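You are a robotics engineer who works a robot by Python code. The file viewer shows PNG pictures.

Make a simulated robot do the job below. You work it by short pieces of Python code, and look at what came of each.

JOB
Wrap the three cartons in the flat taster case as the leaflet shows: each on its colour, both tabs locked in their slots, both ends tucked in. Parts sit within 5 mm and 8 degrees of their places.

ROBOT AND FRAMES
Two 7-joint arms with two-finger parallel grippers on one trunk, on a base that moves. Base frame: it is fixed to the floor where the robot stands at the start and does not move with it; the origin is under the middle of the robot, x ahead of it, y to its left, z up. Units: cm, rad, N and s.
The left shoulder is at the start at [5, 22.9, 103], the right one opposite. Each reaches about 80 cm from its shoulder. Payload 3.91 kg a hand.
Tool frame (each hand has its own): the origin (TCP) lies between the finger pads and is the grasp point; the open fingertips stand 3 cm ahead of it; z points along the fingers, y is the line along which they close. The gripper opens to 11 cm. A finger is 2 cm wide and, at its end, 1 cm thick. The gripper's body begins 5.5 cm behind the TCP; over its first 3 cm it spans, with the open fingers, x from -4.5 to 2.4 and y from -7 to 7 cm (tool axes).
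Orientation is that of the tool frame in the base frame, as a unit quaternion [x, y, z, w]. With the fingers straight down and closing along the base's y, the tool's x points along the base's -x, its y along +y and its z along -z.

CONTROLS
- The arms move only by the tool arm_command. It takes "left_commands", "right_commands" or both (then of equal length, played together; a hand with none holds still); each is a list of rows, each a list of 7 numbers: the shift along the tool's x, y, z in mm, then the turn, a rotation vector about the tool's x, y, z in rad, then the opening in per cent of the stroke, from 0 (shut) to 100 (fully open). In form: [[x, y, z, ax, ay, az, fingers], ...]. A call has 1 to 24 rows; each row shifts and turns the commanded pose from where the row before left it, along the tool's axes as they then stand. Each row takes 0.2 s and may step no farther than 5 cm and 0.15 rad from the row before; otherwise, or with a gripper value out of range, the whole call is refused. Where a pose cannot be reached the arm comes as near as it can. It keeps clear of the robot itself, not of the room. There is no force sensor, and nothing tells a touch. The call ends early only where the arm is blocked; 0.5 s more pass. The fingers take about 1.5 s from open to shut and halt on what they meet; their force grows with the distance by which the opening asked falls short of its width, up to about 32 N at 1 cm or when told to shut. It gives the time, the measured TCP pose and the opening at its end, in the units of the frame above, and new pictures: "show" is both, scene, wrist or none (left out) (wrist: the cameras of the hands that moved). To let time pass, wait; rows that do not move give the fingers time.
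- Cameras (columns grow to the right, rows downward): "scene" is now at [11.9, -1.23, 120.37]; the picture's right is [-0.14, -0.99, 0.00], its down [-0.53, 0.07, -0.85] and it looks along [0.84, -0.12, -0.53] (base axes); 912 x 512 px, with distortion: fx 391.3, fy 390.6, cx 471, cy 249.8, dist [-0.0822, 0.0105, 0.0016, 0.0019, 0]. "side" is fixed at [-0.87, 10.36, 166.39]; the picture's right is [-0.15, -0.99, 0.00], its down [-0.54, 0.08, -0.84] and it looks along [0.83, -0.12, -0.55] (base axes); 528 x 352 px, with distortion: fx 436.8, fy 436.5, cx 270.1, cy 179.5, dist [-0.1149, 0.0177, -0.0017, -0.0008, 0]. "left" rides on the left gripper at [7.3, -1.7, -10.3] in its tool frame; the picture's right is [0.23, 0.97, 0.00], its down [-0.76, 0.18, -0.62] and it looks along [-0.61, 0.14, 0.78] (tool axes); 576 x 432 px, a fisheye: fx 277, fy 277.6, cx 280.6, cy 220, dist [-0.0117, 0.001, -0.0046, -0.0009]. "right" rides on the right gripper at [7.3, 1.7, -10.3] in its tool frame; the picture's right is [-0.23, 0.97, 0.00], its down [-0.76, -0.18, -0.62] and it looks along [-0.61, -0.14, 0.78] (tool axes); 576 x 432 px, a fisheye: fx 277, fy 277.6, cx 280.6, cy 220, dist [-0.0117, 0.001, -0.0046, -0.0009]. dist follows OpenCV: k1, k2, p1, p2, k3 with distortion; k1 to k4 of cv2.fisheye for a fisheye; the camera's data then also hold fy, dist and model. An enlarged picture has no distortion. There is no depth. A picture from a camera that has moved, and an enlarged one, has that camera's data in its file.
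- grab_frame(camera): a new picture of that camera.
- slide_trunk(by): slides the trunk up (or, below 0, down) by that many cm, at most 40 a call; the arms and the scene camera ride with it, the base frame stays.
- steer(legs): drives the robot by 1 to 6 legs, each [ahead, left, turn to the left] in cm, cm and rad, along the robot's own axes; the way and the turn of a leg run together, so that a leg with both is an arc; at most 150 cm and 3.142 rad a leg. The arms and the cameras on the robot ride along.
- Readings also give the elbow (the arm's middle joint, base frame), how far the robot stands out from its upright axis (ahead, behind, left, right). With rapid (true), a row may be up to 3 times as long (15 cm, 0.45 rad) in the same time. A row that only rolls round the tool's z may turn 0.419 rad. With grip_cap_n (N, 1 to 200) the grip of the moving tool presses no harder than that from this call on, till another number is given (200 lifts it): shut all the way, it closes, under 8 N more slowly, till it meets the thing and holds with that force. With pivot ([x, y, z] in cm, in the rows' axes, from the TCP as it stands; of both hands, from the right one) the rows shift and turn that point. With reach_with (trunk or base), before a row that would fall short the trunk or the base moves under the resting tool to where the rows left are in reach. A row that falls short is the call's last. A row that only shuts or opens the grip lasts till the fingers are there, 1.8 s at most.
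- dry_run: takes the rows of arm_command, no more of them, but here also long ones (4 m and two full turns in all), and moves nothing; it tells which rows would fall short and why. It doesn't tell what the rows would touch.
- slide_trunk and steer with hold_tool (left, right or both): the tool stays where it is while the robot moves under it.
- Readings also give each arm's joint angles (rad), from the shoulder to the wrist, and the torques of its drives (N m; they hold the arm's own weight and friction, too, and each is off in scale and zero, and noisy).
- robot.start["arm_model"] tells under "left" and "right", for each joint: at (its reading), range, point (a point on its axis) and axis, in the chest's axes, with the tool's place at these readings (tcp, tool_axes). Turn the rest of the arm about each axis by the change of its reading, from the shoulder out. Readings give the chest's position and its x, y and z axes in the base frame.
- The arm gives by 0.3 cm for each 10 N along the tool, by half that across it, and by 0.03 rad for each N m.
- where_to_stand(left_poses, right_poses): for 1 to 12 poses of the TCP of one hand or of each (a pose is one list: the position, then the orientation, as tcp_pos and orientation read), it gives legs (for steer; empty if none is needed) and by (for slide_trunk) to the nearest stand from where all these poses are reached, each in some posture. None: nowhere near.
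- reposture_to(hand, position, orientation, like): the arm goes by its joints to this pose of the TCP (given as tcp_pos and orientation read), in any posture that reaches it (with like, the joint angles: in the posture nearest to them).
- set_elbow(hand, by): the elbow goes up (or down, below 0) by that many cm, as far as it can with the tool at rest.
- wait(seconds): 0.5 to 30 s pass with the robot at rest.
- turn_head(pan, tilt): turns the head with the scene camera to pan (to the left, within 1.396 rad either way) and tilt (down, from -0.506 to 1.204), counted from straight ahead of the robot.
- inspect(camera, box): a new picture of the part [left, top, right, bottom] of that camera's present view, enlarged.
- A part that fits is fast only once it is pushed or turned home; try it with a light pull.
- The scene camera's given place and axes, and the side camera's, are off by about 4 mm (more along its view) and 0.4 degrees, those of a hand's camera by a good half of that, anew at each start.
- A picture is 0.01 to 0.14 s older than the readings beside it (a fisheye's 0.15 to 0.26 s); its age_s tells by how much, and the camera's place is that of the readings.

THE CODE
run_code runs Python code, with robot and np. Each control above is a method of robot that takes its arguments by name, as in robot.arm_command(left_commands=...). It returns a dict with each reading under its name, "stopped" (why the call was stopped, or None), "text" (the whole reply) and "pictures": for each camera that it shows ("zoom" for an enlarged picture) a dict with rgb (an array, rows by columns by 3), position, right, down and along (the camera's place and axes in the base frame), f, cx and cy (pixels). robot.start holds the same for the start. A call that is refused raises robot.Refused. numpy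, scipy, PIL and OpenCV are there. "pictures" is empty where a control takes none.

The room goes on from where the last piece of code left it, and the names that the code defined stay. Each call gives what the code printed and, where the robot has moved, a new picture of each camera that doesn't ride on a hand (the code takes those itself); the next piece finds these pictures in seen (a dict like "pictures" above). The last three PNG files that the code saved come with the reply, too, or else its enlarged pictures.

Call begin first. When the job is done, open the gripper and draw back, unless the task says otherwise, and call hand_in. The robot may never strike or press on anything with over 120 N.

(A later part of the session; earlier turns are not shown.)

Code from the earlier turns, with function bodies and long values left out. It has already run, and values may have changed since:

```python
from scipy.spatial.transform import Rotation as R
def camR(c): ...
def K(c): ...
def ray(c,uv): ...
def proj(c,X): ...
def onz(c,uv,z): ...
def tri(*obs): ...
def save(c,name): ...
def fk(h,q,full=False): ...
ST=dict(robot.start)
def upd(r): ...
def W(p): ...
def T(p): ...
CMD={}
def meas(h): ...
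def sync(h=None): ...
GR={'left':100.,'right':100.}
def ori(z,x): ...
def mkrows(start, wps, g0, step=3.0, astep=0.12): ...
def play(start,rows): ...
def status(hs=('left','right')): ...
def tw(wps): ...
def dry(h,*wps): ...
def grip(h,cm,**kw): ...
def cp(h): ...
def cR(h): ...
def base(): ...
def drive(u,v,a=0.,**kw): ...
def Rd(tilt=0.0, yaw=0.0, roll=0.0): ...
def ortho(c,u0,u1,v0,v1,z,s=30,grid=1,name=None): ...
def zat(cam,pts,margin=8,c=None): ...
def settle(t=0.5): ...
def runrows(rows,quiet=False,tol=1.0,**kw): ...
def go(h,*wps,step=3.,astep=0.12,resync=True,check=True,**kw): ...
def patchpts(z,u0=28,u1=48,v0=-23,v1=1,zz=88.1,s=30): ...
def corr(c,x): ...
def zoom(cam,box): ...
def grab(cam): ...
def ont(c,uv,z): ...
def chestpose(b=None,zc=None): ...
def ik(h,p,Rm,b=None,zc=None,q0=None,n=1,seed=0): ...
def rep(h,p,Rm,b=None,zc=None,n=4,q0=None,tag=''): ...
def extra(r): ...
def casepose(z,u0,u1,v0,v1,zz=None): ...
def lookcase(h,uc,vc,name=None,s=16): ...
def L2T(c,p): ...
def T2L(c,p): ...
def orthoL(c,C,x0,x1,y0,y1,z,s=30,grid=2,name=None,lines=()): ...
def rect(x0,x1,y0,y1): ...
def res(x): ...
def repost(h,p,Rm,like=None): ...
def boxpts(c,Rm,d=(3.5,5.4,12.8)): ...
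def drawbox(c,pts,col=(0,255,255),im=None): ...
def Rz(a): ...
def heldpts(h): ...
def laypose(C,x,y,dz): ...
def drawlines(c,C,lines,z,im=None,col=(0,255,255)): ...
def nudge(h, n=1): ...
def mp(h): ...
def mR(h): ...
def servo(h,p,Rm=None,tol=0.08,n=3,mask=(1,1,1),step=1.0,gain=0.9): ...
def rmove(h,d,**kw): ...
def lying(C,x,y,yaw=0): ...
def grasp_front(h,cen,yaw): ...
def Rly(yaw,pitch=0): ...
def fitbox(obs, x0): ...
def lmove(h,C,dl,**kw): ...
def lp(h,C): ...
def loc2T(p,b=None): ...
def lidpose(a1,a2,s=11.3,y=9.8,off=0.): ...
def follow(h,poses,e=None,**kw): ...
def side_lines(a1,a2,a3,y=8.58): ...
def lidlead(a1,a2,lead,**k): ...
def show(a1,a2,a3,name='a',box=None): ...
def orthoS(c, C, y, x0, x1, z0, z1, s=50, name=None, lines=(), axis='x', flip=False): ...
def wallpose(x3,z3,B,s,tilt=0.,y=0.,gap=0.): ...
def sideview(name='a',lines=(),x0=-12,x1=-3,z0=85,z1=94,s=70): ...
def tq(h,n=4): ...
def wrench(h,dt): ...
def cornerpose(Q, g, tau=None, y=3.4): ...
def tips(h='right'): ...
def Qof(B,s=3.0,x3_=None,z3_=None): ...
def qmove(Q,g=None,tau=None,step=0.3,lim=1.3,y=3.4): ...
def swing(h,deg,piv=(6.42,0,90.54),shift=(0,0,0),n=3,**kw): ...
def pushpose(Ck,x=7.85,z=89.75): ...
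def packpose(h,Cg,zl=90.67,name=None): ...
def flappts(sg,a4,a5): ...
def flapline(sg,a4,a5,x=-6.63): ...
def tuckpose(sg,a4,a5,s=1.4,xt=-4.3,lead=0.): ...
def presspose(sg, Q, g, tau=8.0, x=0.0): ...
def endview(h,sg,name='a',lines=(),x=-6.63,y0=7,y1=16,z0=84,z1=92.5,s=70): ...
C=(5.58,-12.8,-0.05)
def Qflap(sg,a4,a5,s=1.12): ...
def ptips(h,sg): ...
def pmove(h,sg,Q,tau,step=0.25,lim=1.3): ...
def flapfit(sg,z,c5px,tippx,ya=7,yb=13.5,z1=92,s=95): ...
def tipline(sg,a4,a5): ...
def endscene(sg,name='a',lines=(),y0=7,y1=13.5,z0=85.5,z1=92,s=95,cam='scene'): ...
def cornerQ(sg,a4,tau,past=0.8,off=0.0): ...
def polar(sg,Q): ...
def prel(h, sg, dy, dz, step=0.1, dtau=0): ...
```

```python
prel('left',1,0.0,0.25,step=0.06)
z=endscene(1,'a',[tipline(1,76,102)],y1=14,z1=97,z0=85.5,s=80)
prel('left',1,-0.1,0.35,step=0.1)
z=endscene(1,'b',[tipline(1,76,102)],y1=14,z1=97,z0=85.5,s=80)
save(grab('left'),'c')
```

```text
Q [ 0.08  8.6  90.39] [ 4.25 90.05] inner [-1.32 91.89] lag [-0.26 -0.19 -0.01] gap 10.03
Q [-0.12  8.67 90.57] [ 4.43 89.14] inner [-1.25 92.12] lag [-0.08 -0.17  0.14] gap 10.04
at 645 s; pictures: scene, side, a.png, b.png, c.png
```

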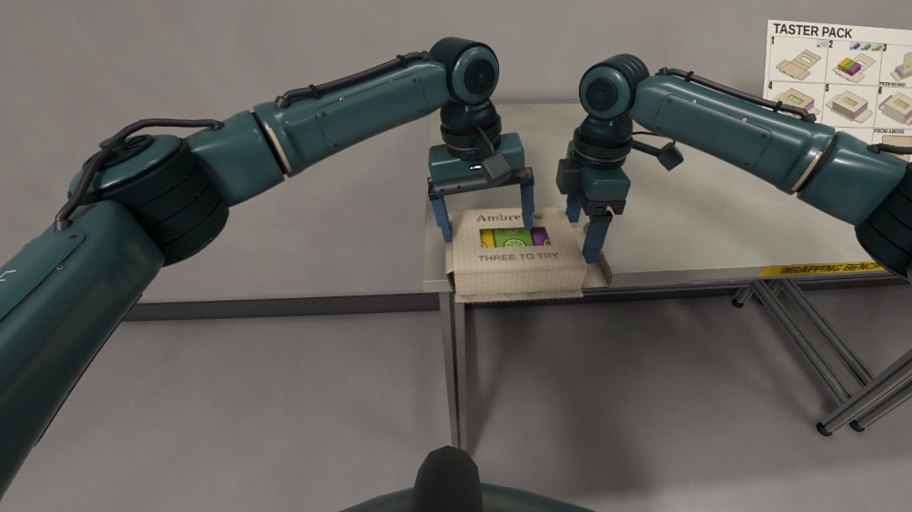

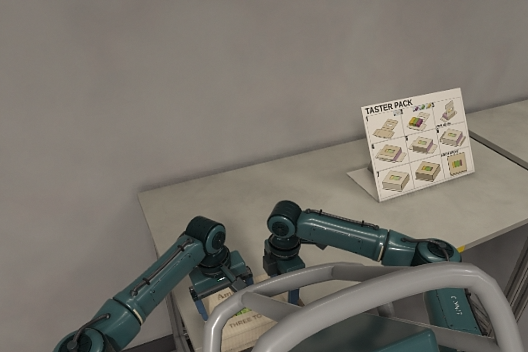

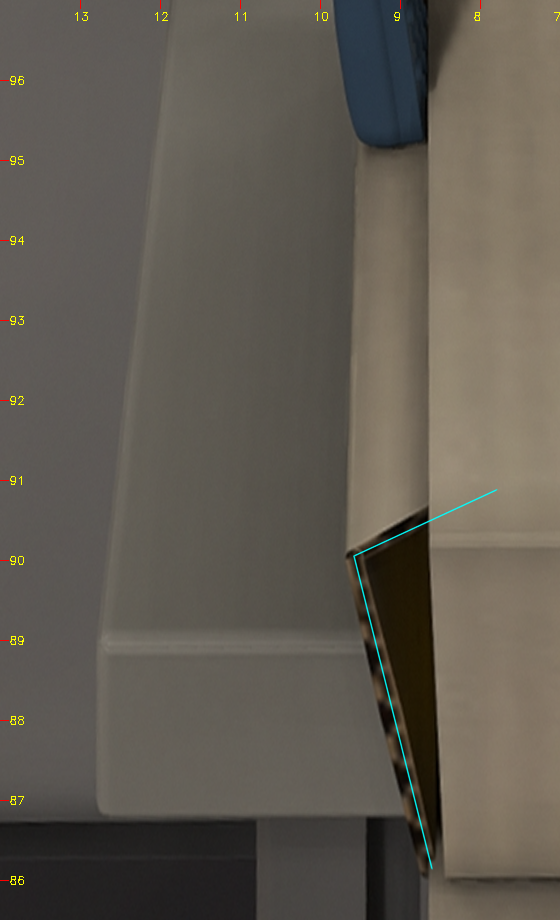

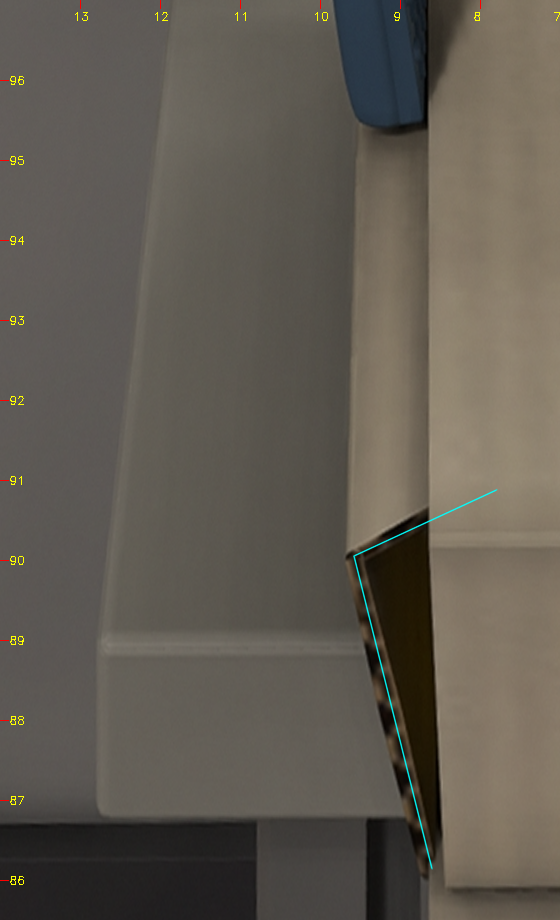

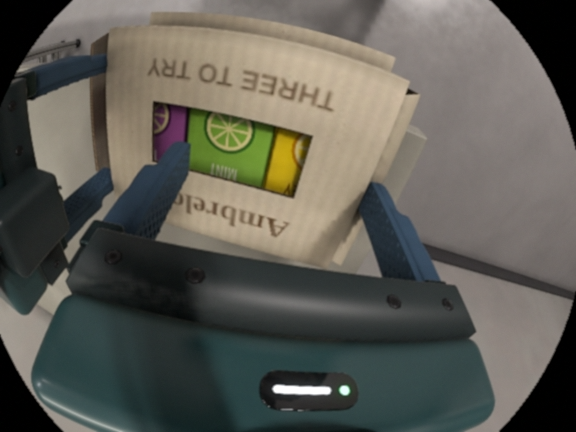

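```python
prel('left',1,-0.25,0.4,step=0.2)
z=endscene(1,'a',[tipline(1,76,102)],y1=14,z1=97,z0=84.5,s=70)
pmove('left',1,np.array([10.3,90.95]),12,step=0.4)
pmove('left',1,np.array([10.1,89.6]),12,step=0.4)
settle(0.5)
z=endscene(1,'b',[tipline(1,76,102)],y1=14,z1=97,z0=84.5,s=70)
zz=zat('scene',L2T(C,[[-9,11,85],[-9,-11,85],[-7,11,92],[-7,-11,92]])); save(zz,'c')
```

```text
Q [-0.18  8.99 90.96] [ 4.84 85.36] inner [-0.92 92.51] lag [-0.02 -0.25  0.15] gap 10.03
Q [10.19 91.04] aim [10.3  90.95] inner [ 0.38 93.15] lag [-0.17 -0.15  0.05] gap 10.03
Q [10.05 89.71] aim [10.1 89.6] inner [ 0.24 91.8 ] lag [-0.26 -0.1  -0.07] gap 10.03
at 649 s; pictures: scene, side, a.png, b.png, c.png
```

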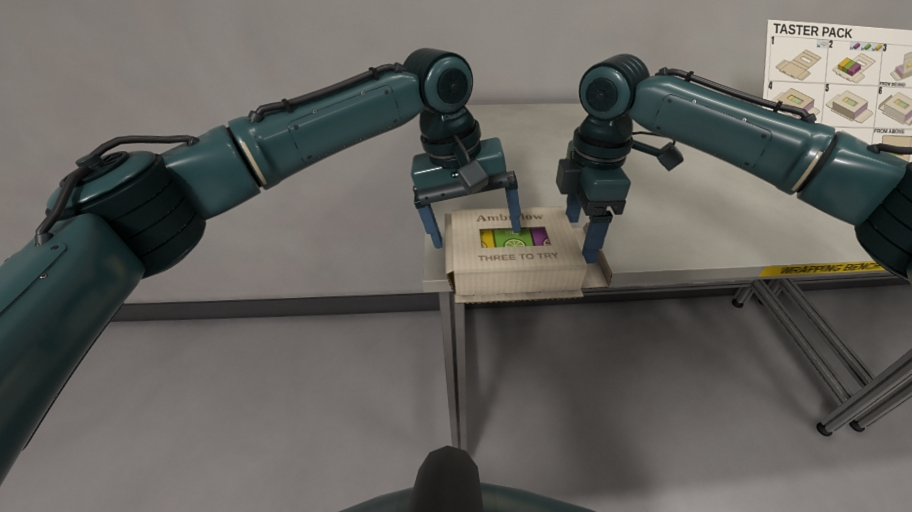

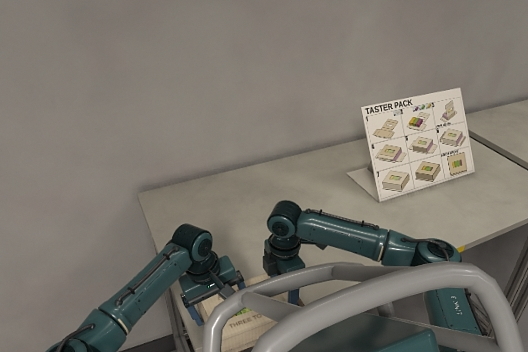

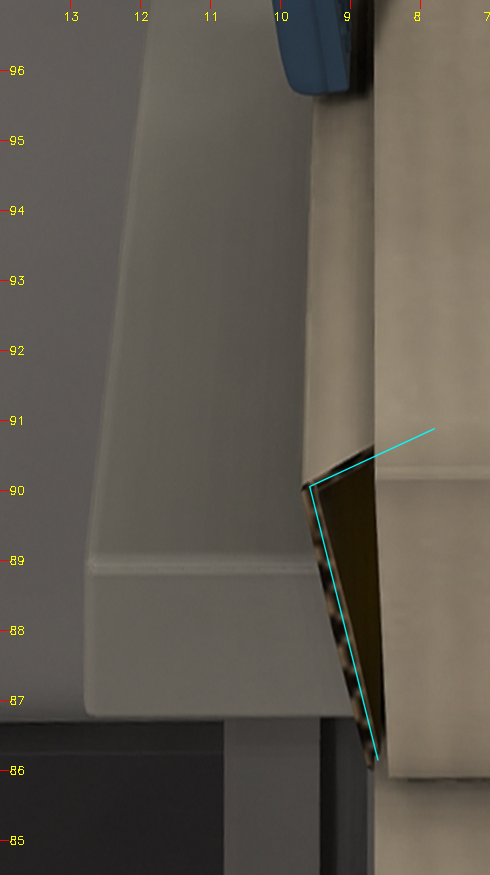

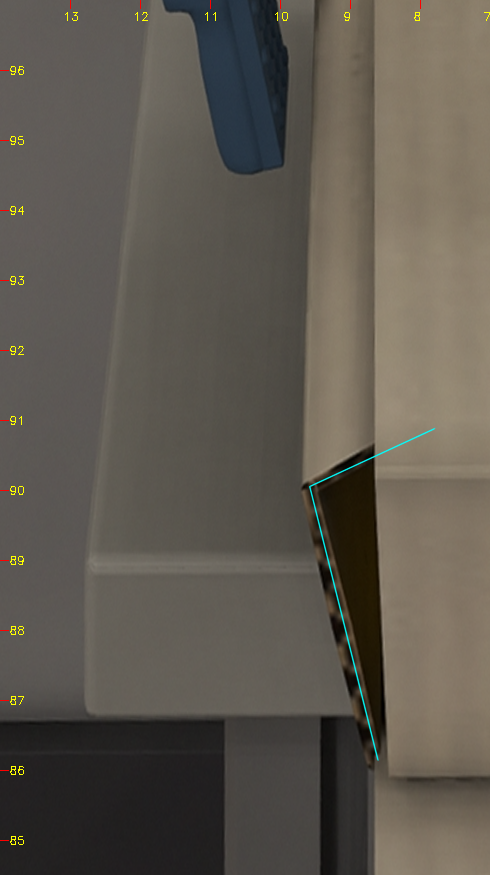

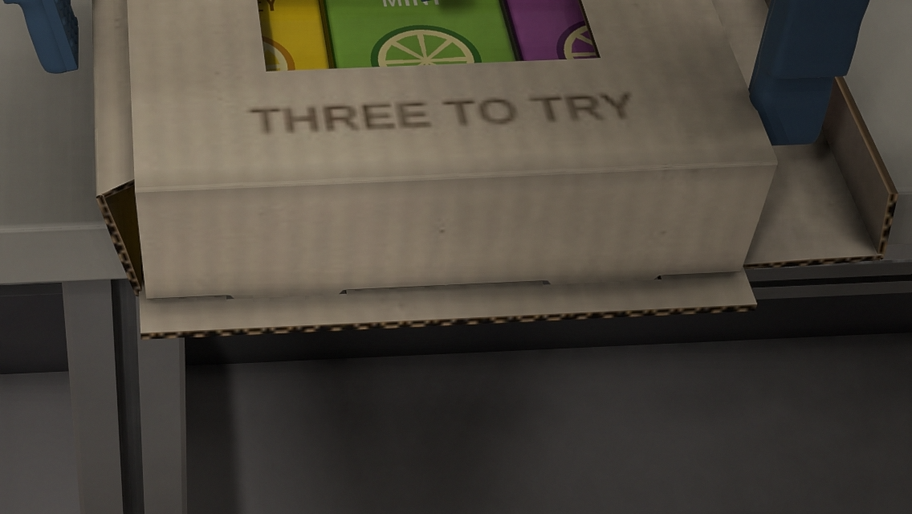

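```python
pmove('left',1,np.array([9.6,89.65]),10,step=0.2)
pmove('left',1,np.array([9.15,89.7]),10,step=0.12)
pmove('left',1,np.array([8.8,89.72]),10,step=0.1)
settle(0.5)
z=endscene(1,'a',[tipline(1,90,90)],y1=14,z1=97,z0=84.5,s=70)
zz=zat('scene',L2T(C,[[-9,11,85],[-9,-11,85],[-7,11,92],[-7,-11,92]])); save(zz,'b')
save(grab('left'),'c'); status()
```

```text
Q [ 9.62 89.4 ] aim [ 9.6  89.65] inner [-0.26 91.11] lag [-0.27 -0.13  0.2 ] gap 10.03
Q [ 9.19 89.83] aim [ 9.15 89.7 ] inner [-0.72 91.54] lag [-0.14 -0.15  0.08] gap 10.06
Q [ 8.99 89.79] aim [ 8.8  89.72] inner [-0.97 91.49] lag [-0.2  -0.29  0.03] gap 10.1
left T [ 5.65 -8.29 93.6 ] z [-0.   -0.17 -0.99] x [-1. -0.  0.] gap 10.08 err [ 0.21  0.29 -0.03] 0.007 q [ 1.52  0.07 -1.43  1.1   1.55 -1.53  1.02]
right T [  5.63 -22.58  92.33] z [ 0.  0. -1.] x [ 0. -1.  0.] gap 8.03 err [-0.08 -0.18 -0.02] 0.001 q [ 1.51  0.6  -1.45  1.42  1.51 -1.65 -0.76]
at 653 s; pictures: scene, side, a.png, b.png, c.png
```

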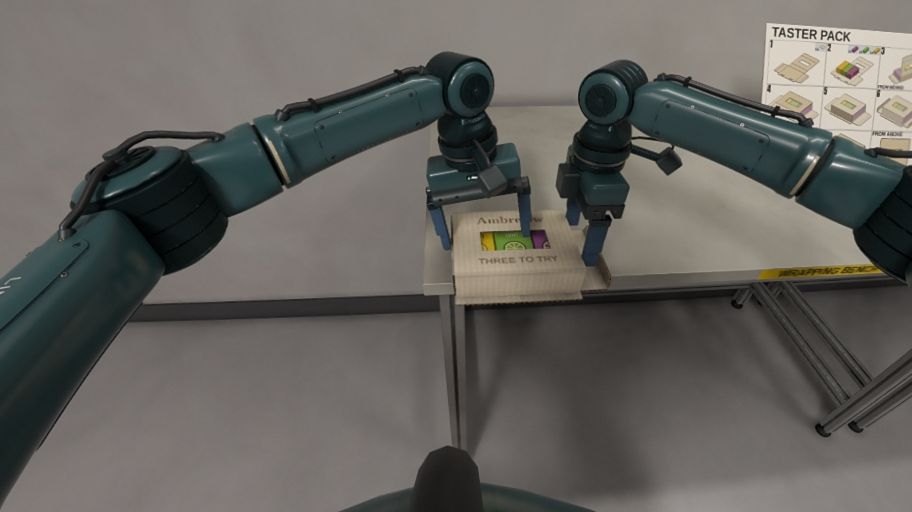

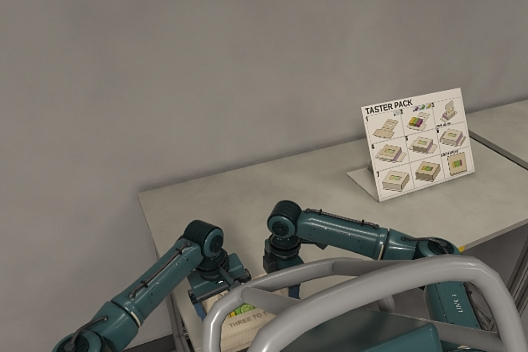

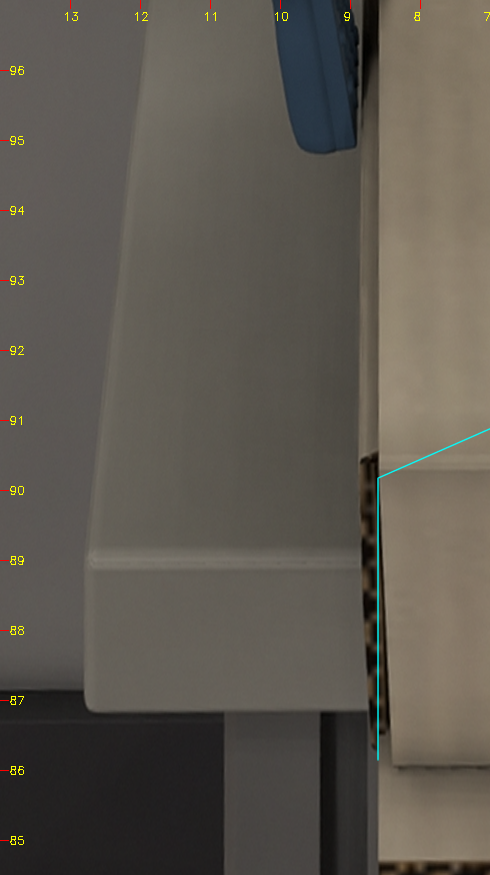

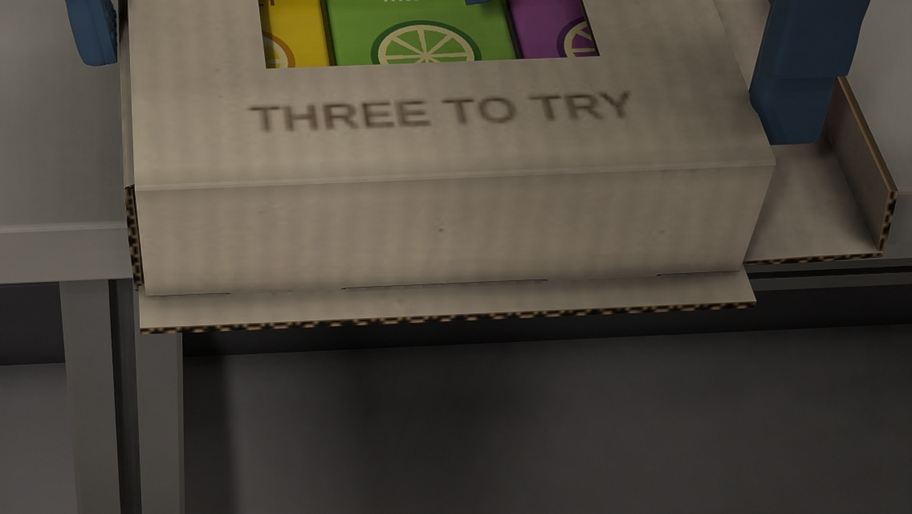

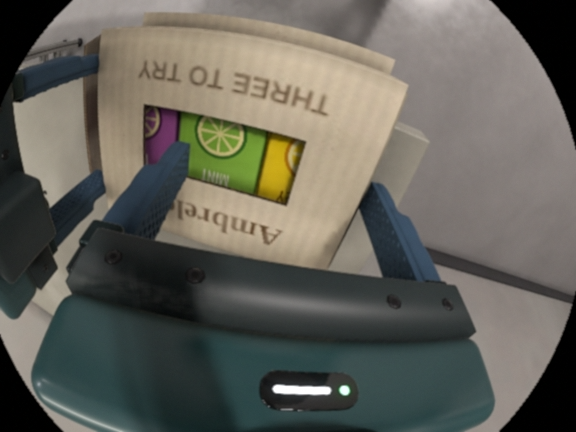

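```python
prel('left',1,0.3,-0.15,step=0.08)
z=endscene(1,'a',[tipline(1,90,90)],y1=14,z1=97,z0=84.5,s=70)
prel('left',1,-0.8,0.0,step=0.1)
prel('left',1,-0.6,0.0,step=0.2)
z=endscene(1,'b',[tipline(1,90,90)],y1=14,z1=97,z0=84.5,s=70)
zz=zat('scene',L2T(C,[[-9,11,85],[-9,-11,85],[-7,11,92],[-7,-11,92]])); save(zz,'c'); status()
```

```text
Q [ 0.08  8.6  89.9 ] [ 3.76 89.95] inner [-1.34 91.54] lag [-0.22 -0.2  -0.2 ] gap 10.08
Q [ 0.04  9.33 89.63] [ 3.56 78.14] inner [-0.53 91.34] lag [-0.19 -0.19  0.04] gap 10.01
Q [ 0.23  9.89 89.74] [ 3.82 70.35] inner [ 0.03 91.47] lag [-0.37 -0.15 -0.08] gap 10.01
left T [ 5.81 -7.33 93.56] z [-0.   -0.17 -0.98] x [-1.  0.  0.] gap 10.01 err [0.37 0.15 0.08] 0.001 q [ 1.51  0.11 -1.42  1.13  1.55 -1.53  1.02]
right T [  5.62 -22.54  92.33] z [ 0.  0. -1.] x [ 0. -1.  0.] gap 8.03 err [-0.09 -0.15 -0.02] 0.001 q [ 1.51  0.6  -1.45  1.43  1.51 -1.65 -0.76]
at 659 s; pictures: scene, side, a.png, b.png, c.png
```

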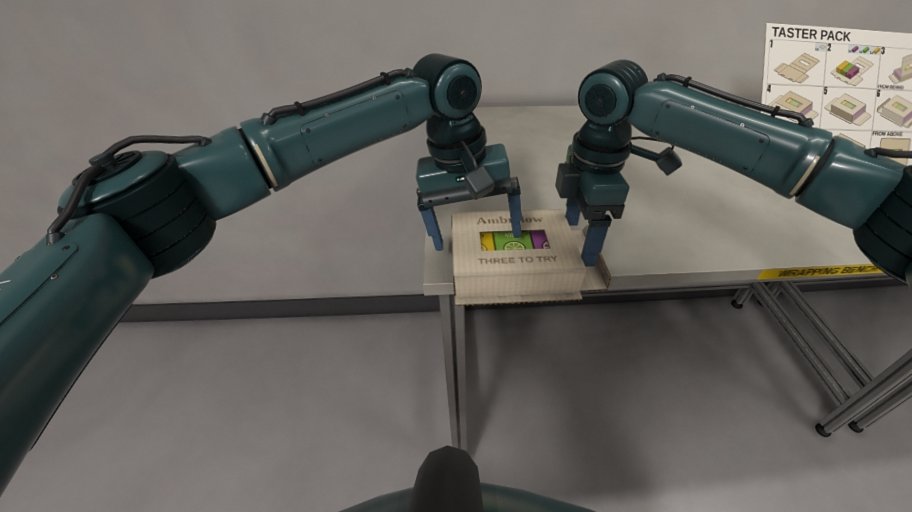

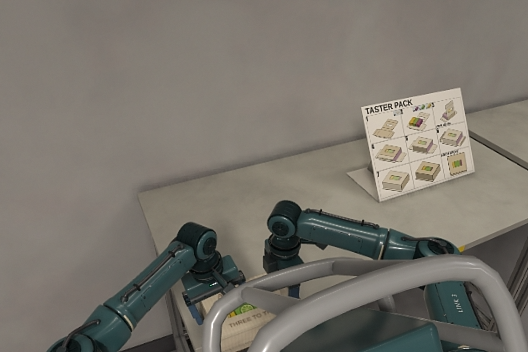

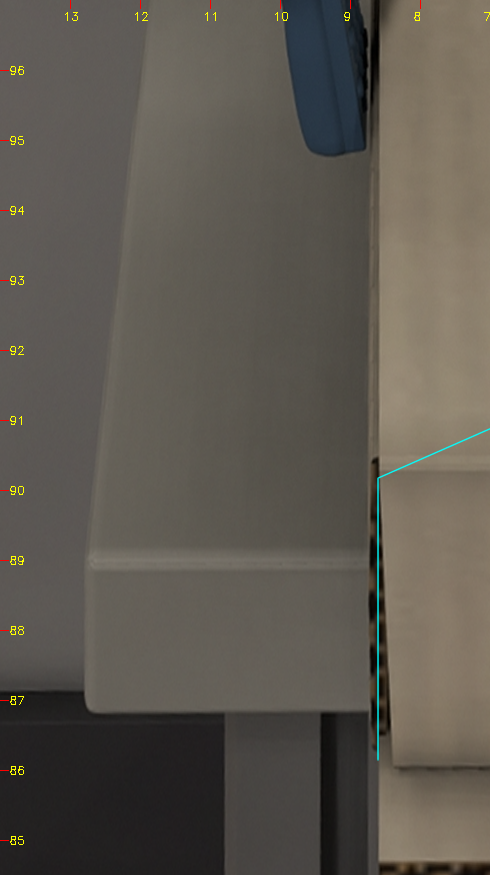

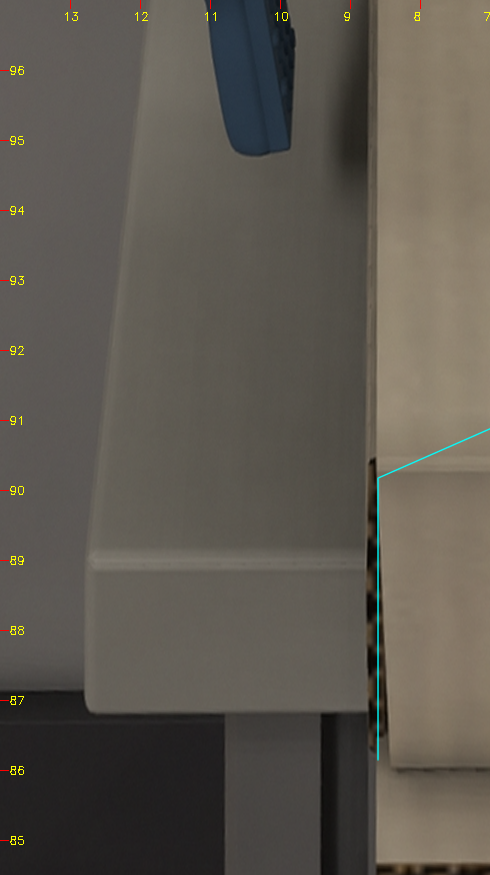

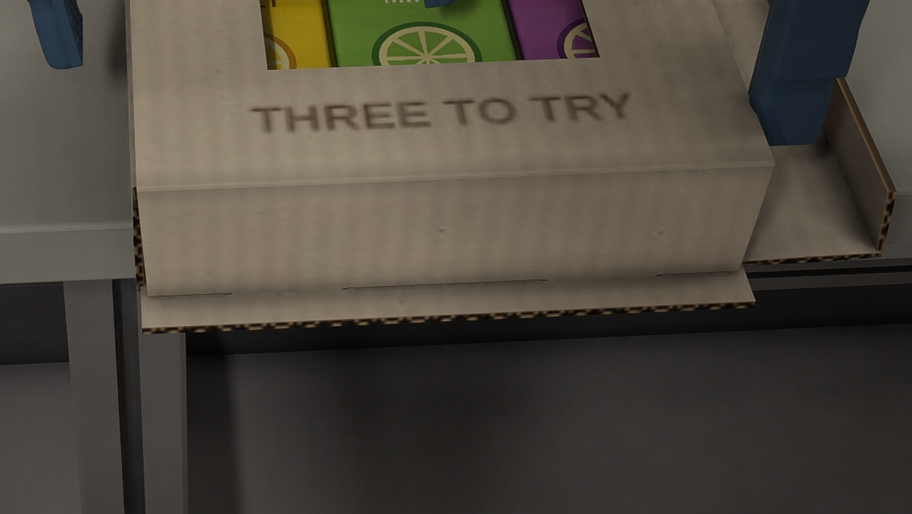

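```python
print(base(), T(grab('scene')['position']), ST.get('right_elbow'), ST.get('left_elbow'))
go('left',(mp('left')+np.array([0,1.0,0]),mR('left')),(mp('left')+np.array([0,2,8]),mR('left')),step=1.5,quiet=True)
go('right',(mp('right')+np.array([0,-0.6,0]),mR('right')),(mp('right')+np.array([0,-0.6,4]),mR('right')),(mp('right')+np.array([0,-3,9]),mR('right')),step=1.5,quiet=True)
go('left',(np.array([5.5,4.,102]),Rd(0,0,0)),quiet=True)
go('left',(np.array([5.5,12.,102]),Rd(0,-90,0)),quiet=True)
go('right',(np.array([5.5,-16.,103]),Rd(0,0,0)),quiet=True)
settle(0.5); status()
Cn,z=packpose('right',C,name='a')
```

```text
[-48.    -3.89  -0.01] [-36.63  -4.33 126.37] [52.58, -28.32, 109.11] [39.22, 33.43, 109.12]
left T [  5.58  12.02 102.08] z [-0.  0. -1.] x [-0.01  1.    0.  ] gap 10.01 err [0.08 0.02 0.08] 0.008 q [ 1.67  0.51 -1.34  1.35  1.59 -1.86 -0.71]
right T [  5.67 -15.71 103.18] z [ 0.  0. -1.] x [-1.  0. -0.] gap 7.99 err [0.17 0.29 0.18] 0.004 q [ 1.73  0.4  -1.41  1.28  1.65 -1.82  0.9 ]
window 9.55 4.16 pose [  5.75 -12.71   0.11]
at 671 s; pictures: scene, side, a.png
```

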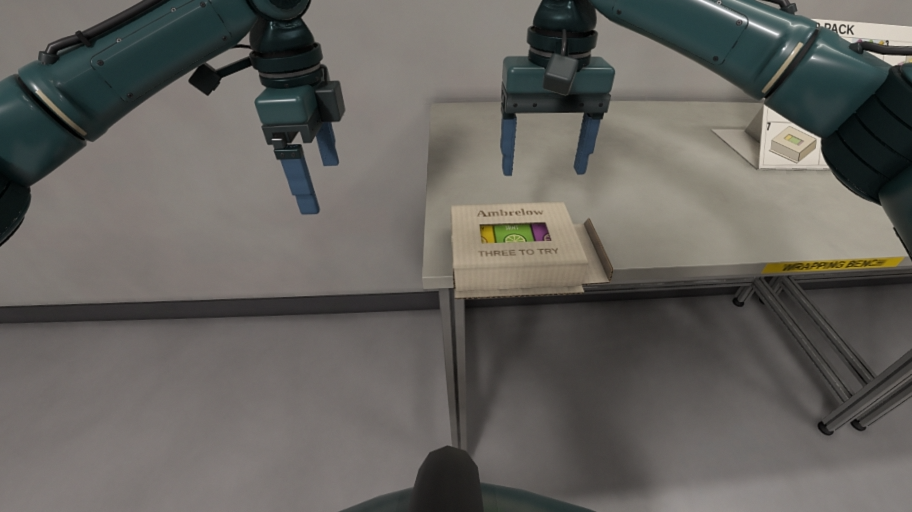

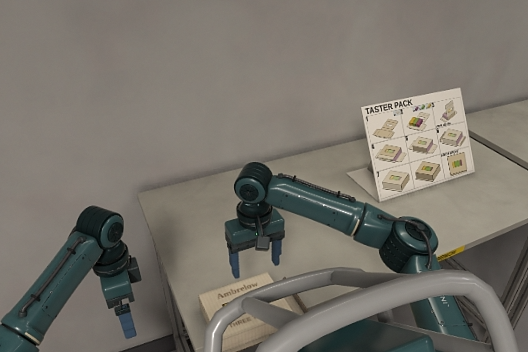

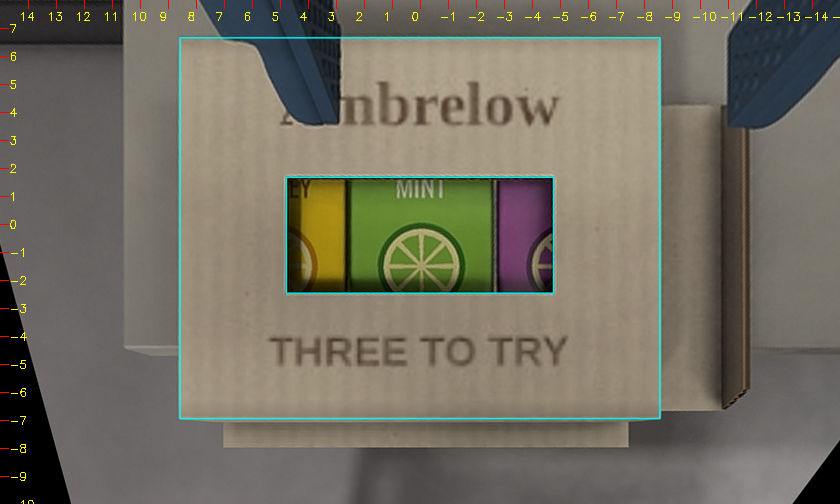

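```python
C=tuple(Cn)
drive(-48,-20.9,0)
settle(0.5); sync('left'); sync('right'); status(); print(base(), T(grab('scene')['position']))
z=endscene(-1,'a',[tipline(-1,2,80)],y1=15,z1=93,z0=84.5,s=80)
```

```text
base [-47.82 -21.39  -0.  ] chest [-47.79 -21.12 109.43]
left T [  5.64  -5.4  102.06] z [-0.  0. -1.] x [-0.01  1.    0.  ] gap 10.01 err [0. 0. 0.] 0.0 q [ 1.67  0.51 -1.34  1.35  1.59 -1.86 -0.71]
right T [  5.54 -33.07 103.18] z [ 0.  0. -1.] x [-1.  0. -0.] gap 7.99 err [0. 0. 0.] 0.0 q [ 1.73  0.4  -1.41  1.28  1.65 -1.82  0.9 ]
[-47.82 -21.42  -0.  ] [-36.65 -21.66 125.  ]
at 674 s; pictures: scene, side, a.png
```

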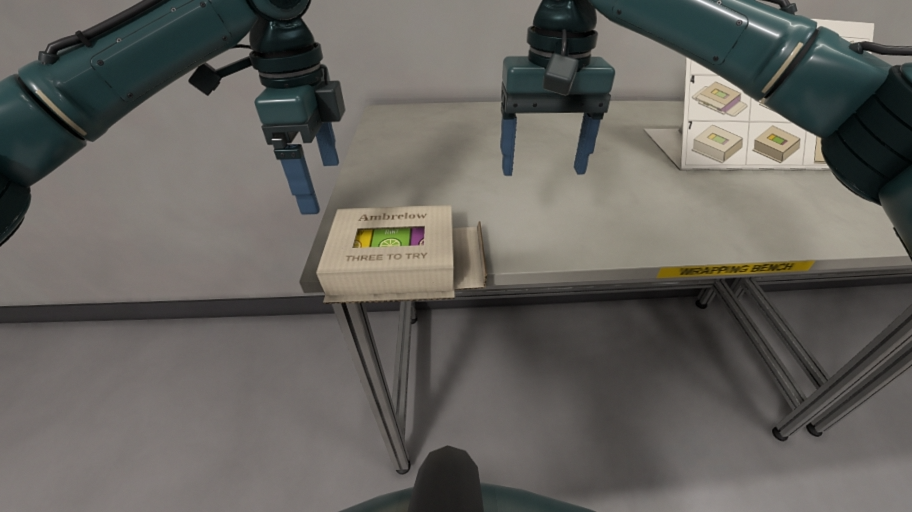

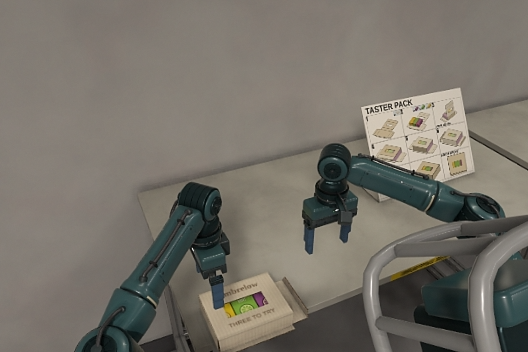

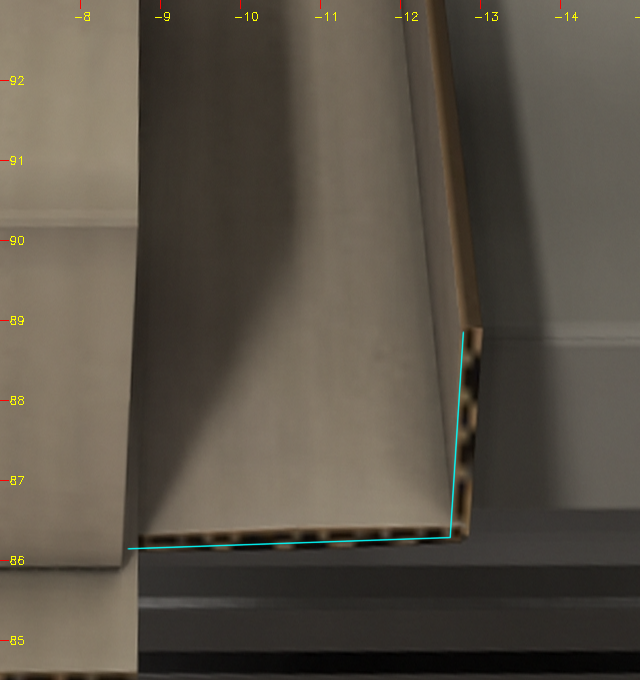

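```python
go('left',(L2T(C,[0.,16,102]),Rd(0,-90,0)),quiet=True)
go('right',(L2T(C,[0.,-3,103]),Rd(0,0,0)),quiet=True); settle(0.5)
Cn,z=packpose('right',C,name='a'); 
C=tuple(Cn)
go('right',(L2T(C,[-3.,-14,102]),Rd(0,0,0),100*10.5/11),quiet=True)
go('left',(L2T(C,[0.,11.0,98]),Rd(0,-90,0)),(L2T(C,[-0.2,10.6,92.4]),Rd(0,-90,0)),step=1.5,quiet=True)
servo('left',L2T(C,[-0.2,10.3,92.4]),Rd(0,-90,0))
settle(0.5); print(lp('left',C), tips('left'))
save(grab('left'),'b'); status()
```

```text
window 9.45 4.12 pose [  5.6  -12.79   0.11]
left servo err [ 0.07  0.15 -0.2 ]
[-0.14 10.43 92.21] (array([ 4.87, 10.43, 89.21]), array([-5.14, 10.41, 89.21]))
left T [ 5.44 -2.37 92.21] z [-0. -0. -1.] x [-0.  1. -0.] gap 10.01 err [ 0.25 -0.08 -0.15] 0.006 q [ 1.54  0.63 -1.45  1.45  1.53 -1.67 -0.74]
right T [  2.76 -26.85 102.38] z [-0.01 -0.01 -1.  ] x [-1.    0.    0.01] gap 10.54 err [ 0.14 -0.05  0.38] 0.009 q [ 1.72  0.28 -1.4   1.33  1.66 -1.82  1.06]
at 683 s; pictures: scene, side, a.png, b.png
```

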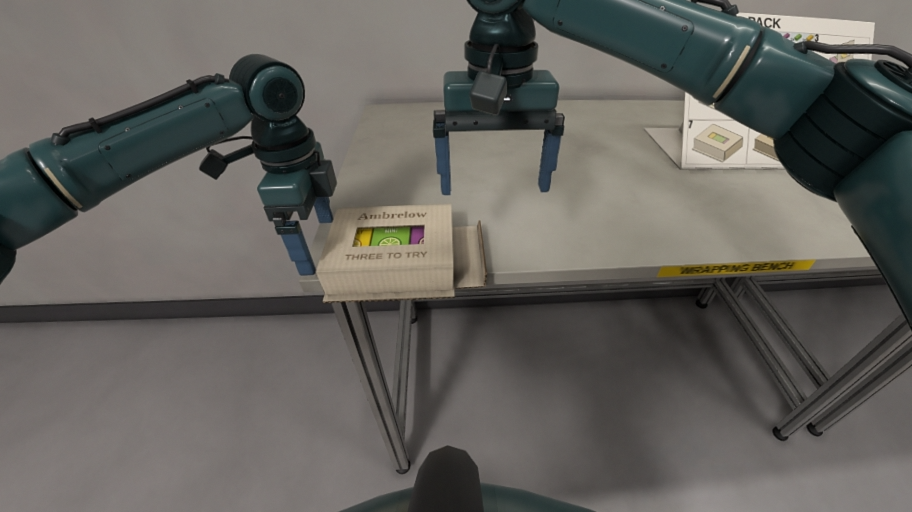

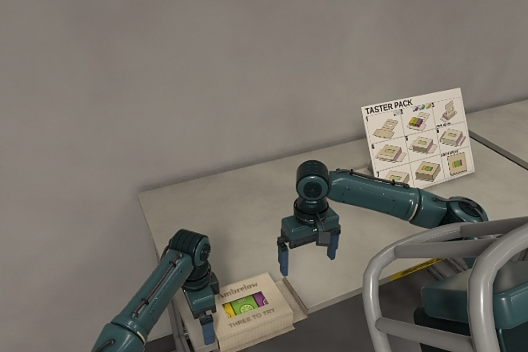

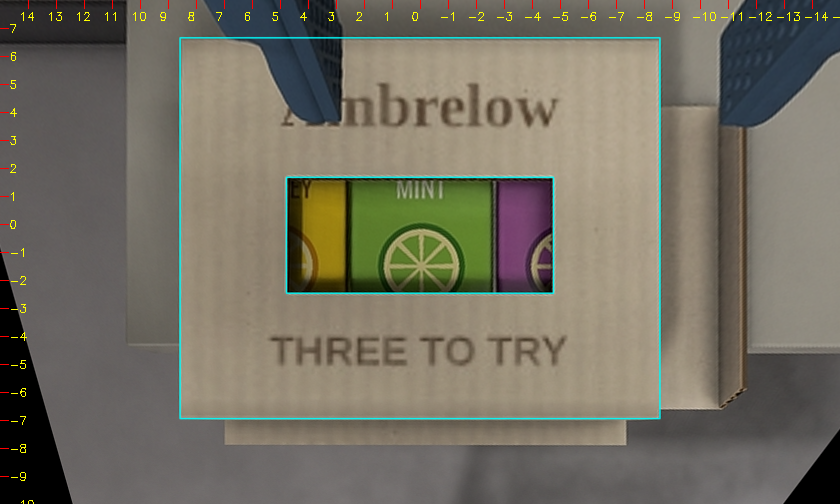

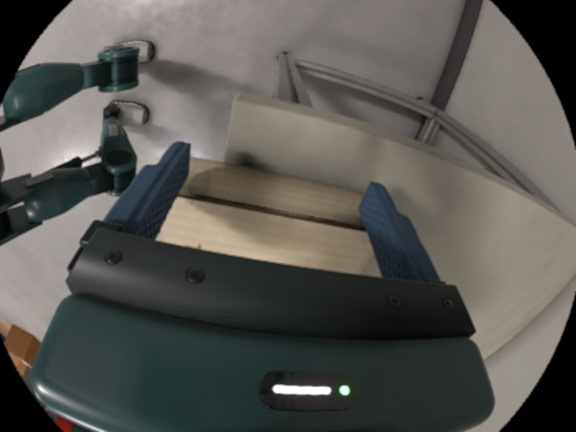

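```python
servo('left',L2T(C,[-0.2,9.8,92.3]),Rd(0,-90,0),step=0.2)
XP=-5.5
def pmove(h,sg,Q,tau,step=0.25,lim=1.3):
    p,Rm=presspose(sg,Q,ST[h+'_finger_gap'],tau,XP); e=cp(h)-mp(h); assert np.linalg.norm(e)<lim,e
    go(h,(p+e,Rm),resync=False,check=False,step=step,quiet=True,tol=1.6)
    o,i=ptips(h,sg); print('Q',o,'aim',np.round(Q,2),'inner',i[1:],'lag',Rz(-C[2])@(cp(h)-mp(h)),'gap',ST[h+'_finger_gap'])
q=cornerQ(-1,2,40,past=0.9,off=0.6); print(q)
g=ST['right_finger_gap']
P1=presspose(-1,np.array([-15.5,93.]),g,40,XP); P2=presspose(-1,np.array([-15.2,88.]),g,40,XP); P3=presspose(-1,q,g,40,XP)
rows,_,_=mkrows(CMD['right'],tw([P1,P2,P3]),GR['right'],100,3); print(robot.dry_run(right_commands=rows)['text'])
go('right',P1,P2,step=2)
settle(0.5); print(ptips('right',-1)); save(grab('right'),'b')
z=endscene(-1,'a',[tipline(-1,2,80)],y1=17,z1=93,z0=83.5,s=70)
```

```text
left servo err [ 0.   -0.03 -0.11]
[-12.62  85.12]
every row is in reach
right T [ -0.11 -25.85  93.56] z [ 0.    0.64 -0.77] x [-1.  0. -0.] gap 10.54 err [-0.24  0.05 -0.13] 0.005 q [ 1.29  0.65 -1.21  1.7   1.75 -1.2   0.95]
(array([ -5.72, -15.15,  87.89]), array([-5.73, -7.07, 94.67]))
at 688 s; pictures: scene, side, b.png, a.png
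```

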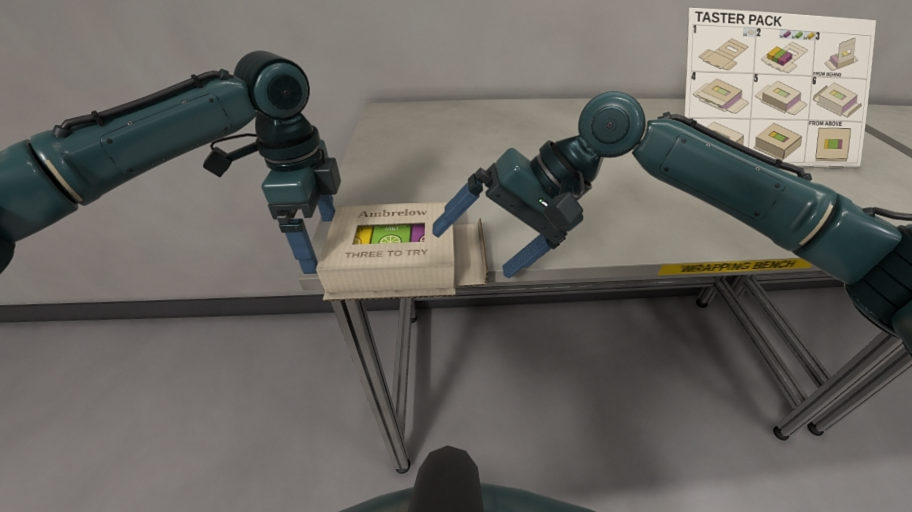

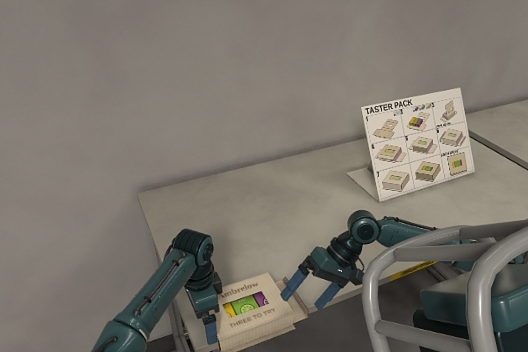

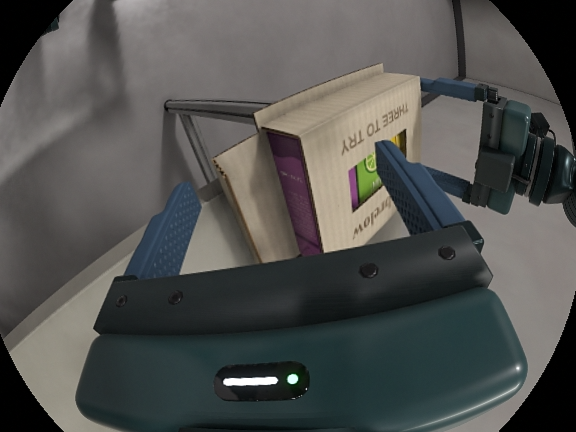

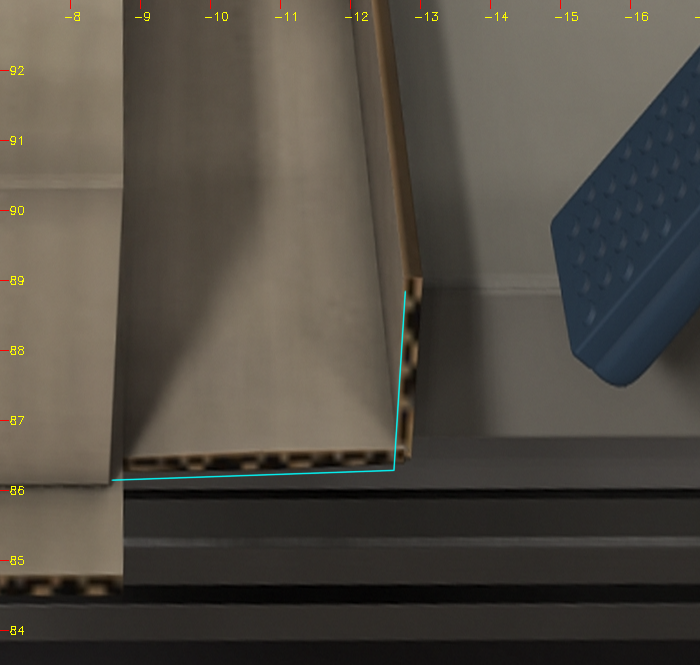

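```python
C=(5.8,-12.94,0.11); XP=-5.65
pmove('right',-1,np.array([-14.2,86.5]),40,step=0.6)
pmove('right',-1,cornerQ(-1,2,40,past=0.9,off=0.6),40,step=0.4)
settle(0.5); save(grab('right'),'b')
z=endscene(-1,'a',[tipline(-1,2,80)],y1=17,z1=93,z0=83.5,s=70)
```

```text
Q [ -5.54 -14.1   86.55] aim [-14.2  86.5] inner [-6.02 93.31] lag [ 0.15 -0.16  0.06] gap 10.54
Q [ -5.35 -12.72  85.14] aim [-12.62  85.12] inner [-4.63 91.9 ] lag [-0.13 -0.07  0.04] gap 10.54
at 691 s; pictures: scene, side, b.png, a.png
```

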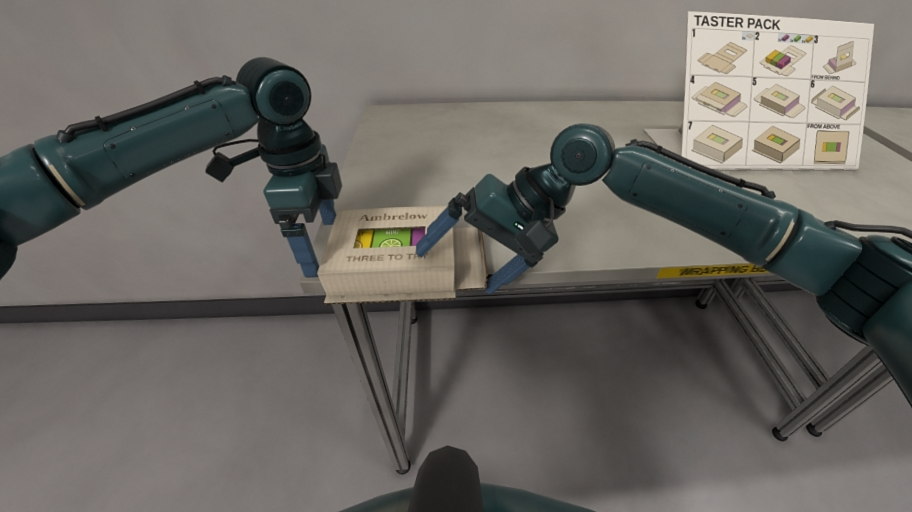

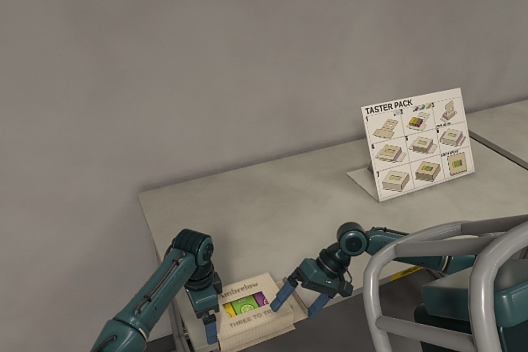

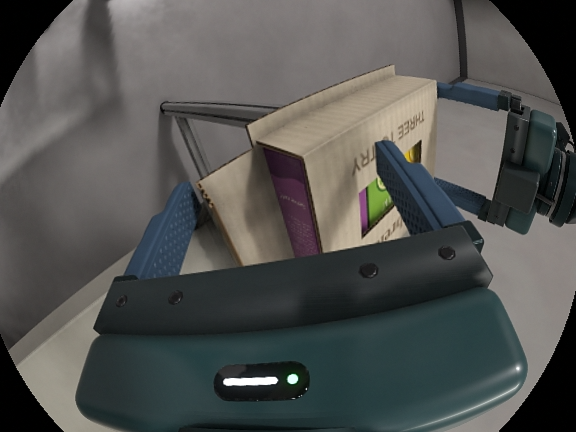

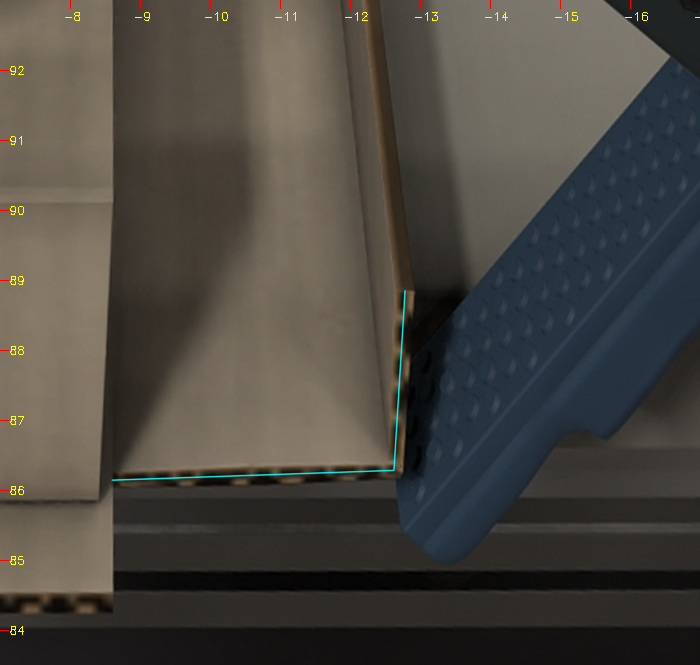

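```python
for a4,tau in [(4,40),(10,40),(17,39),(25,37)]:
    pmove('right',-1,cornerQ(-1,a4,tau,past=0.9),tau,step=0.22)
settle(0.5); save(grab('right'),'b')
z=endscene(-1,'a',[tipline(-1,25,80)],y1=17,z1=93,z0=83.5,s=70); status()
```

```text
Q [ -5.85 -12.16  85.71] aim [-12.15  85.64] inner [-4.08 92.47] lag [ 0.12 -0.08 -0.01] gap 10.53
Q [ -5.58 -12.11  86.1 ] aim [-12.1   86.06] inner [-4.01 92.88] lag [ 0.05 -0.09 -0.06] gap 10.57
Q [ -5.58 -11.95  86.38] aim [-12.    86.53] inner [-3.71 93.03] lag [-0.01 -0.15  0.09] gap 10.59
Q [ -5.74 -11.79  87.15] aim [-11.82  87.04] inner [-3.39 93.56] lag [ 0.09 -0.14 -0.03] gap 10.57
left T [ 5.41 -2.98 92.18] z [ 0.  0. -1.] x [-0.01  1.    0.  ] gap 10.02 err [ 0.32 -0.14 -0.05] 0.008 q [ 1.56  0.62 -1.49  1.45  1.55 -1.64 -0.73]
right T [  0.06 -22.38  92.71] z [-0.    0.61 -0.79] x [-1.   -0.01 -0.  ] gap 10.56 err [-0.1   0.12 -0.  ] 0.009 q [ 1.29  0.54 -1.25  1.65  1.68 -1.2   1.01]
at 696 s; pictures: scene, side, b.png, a.png
```

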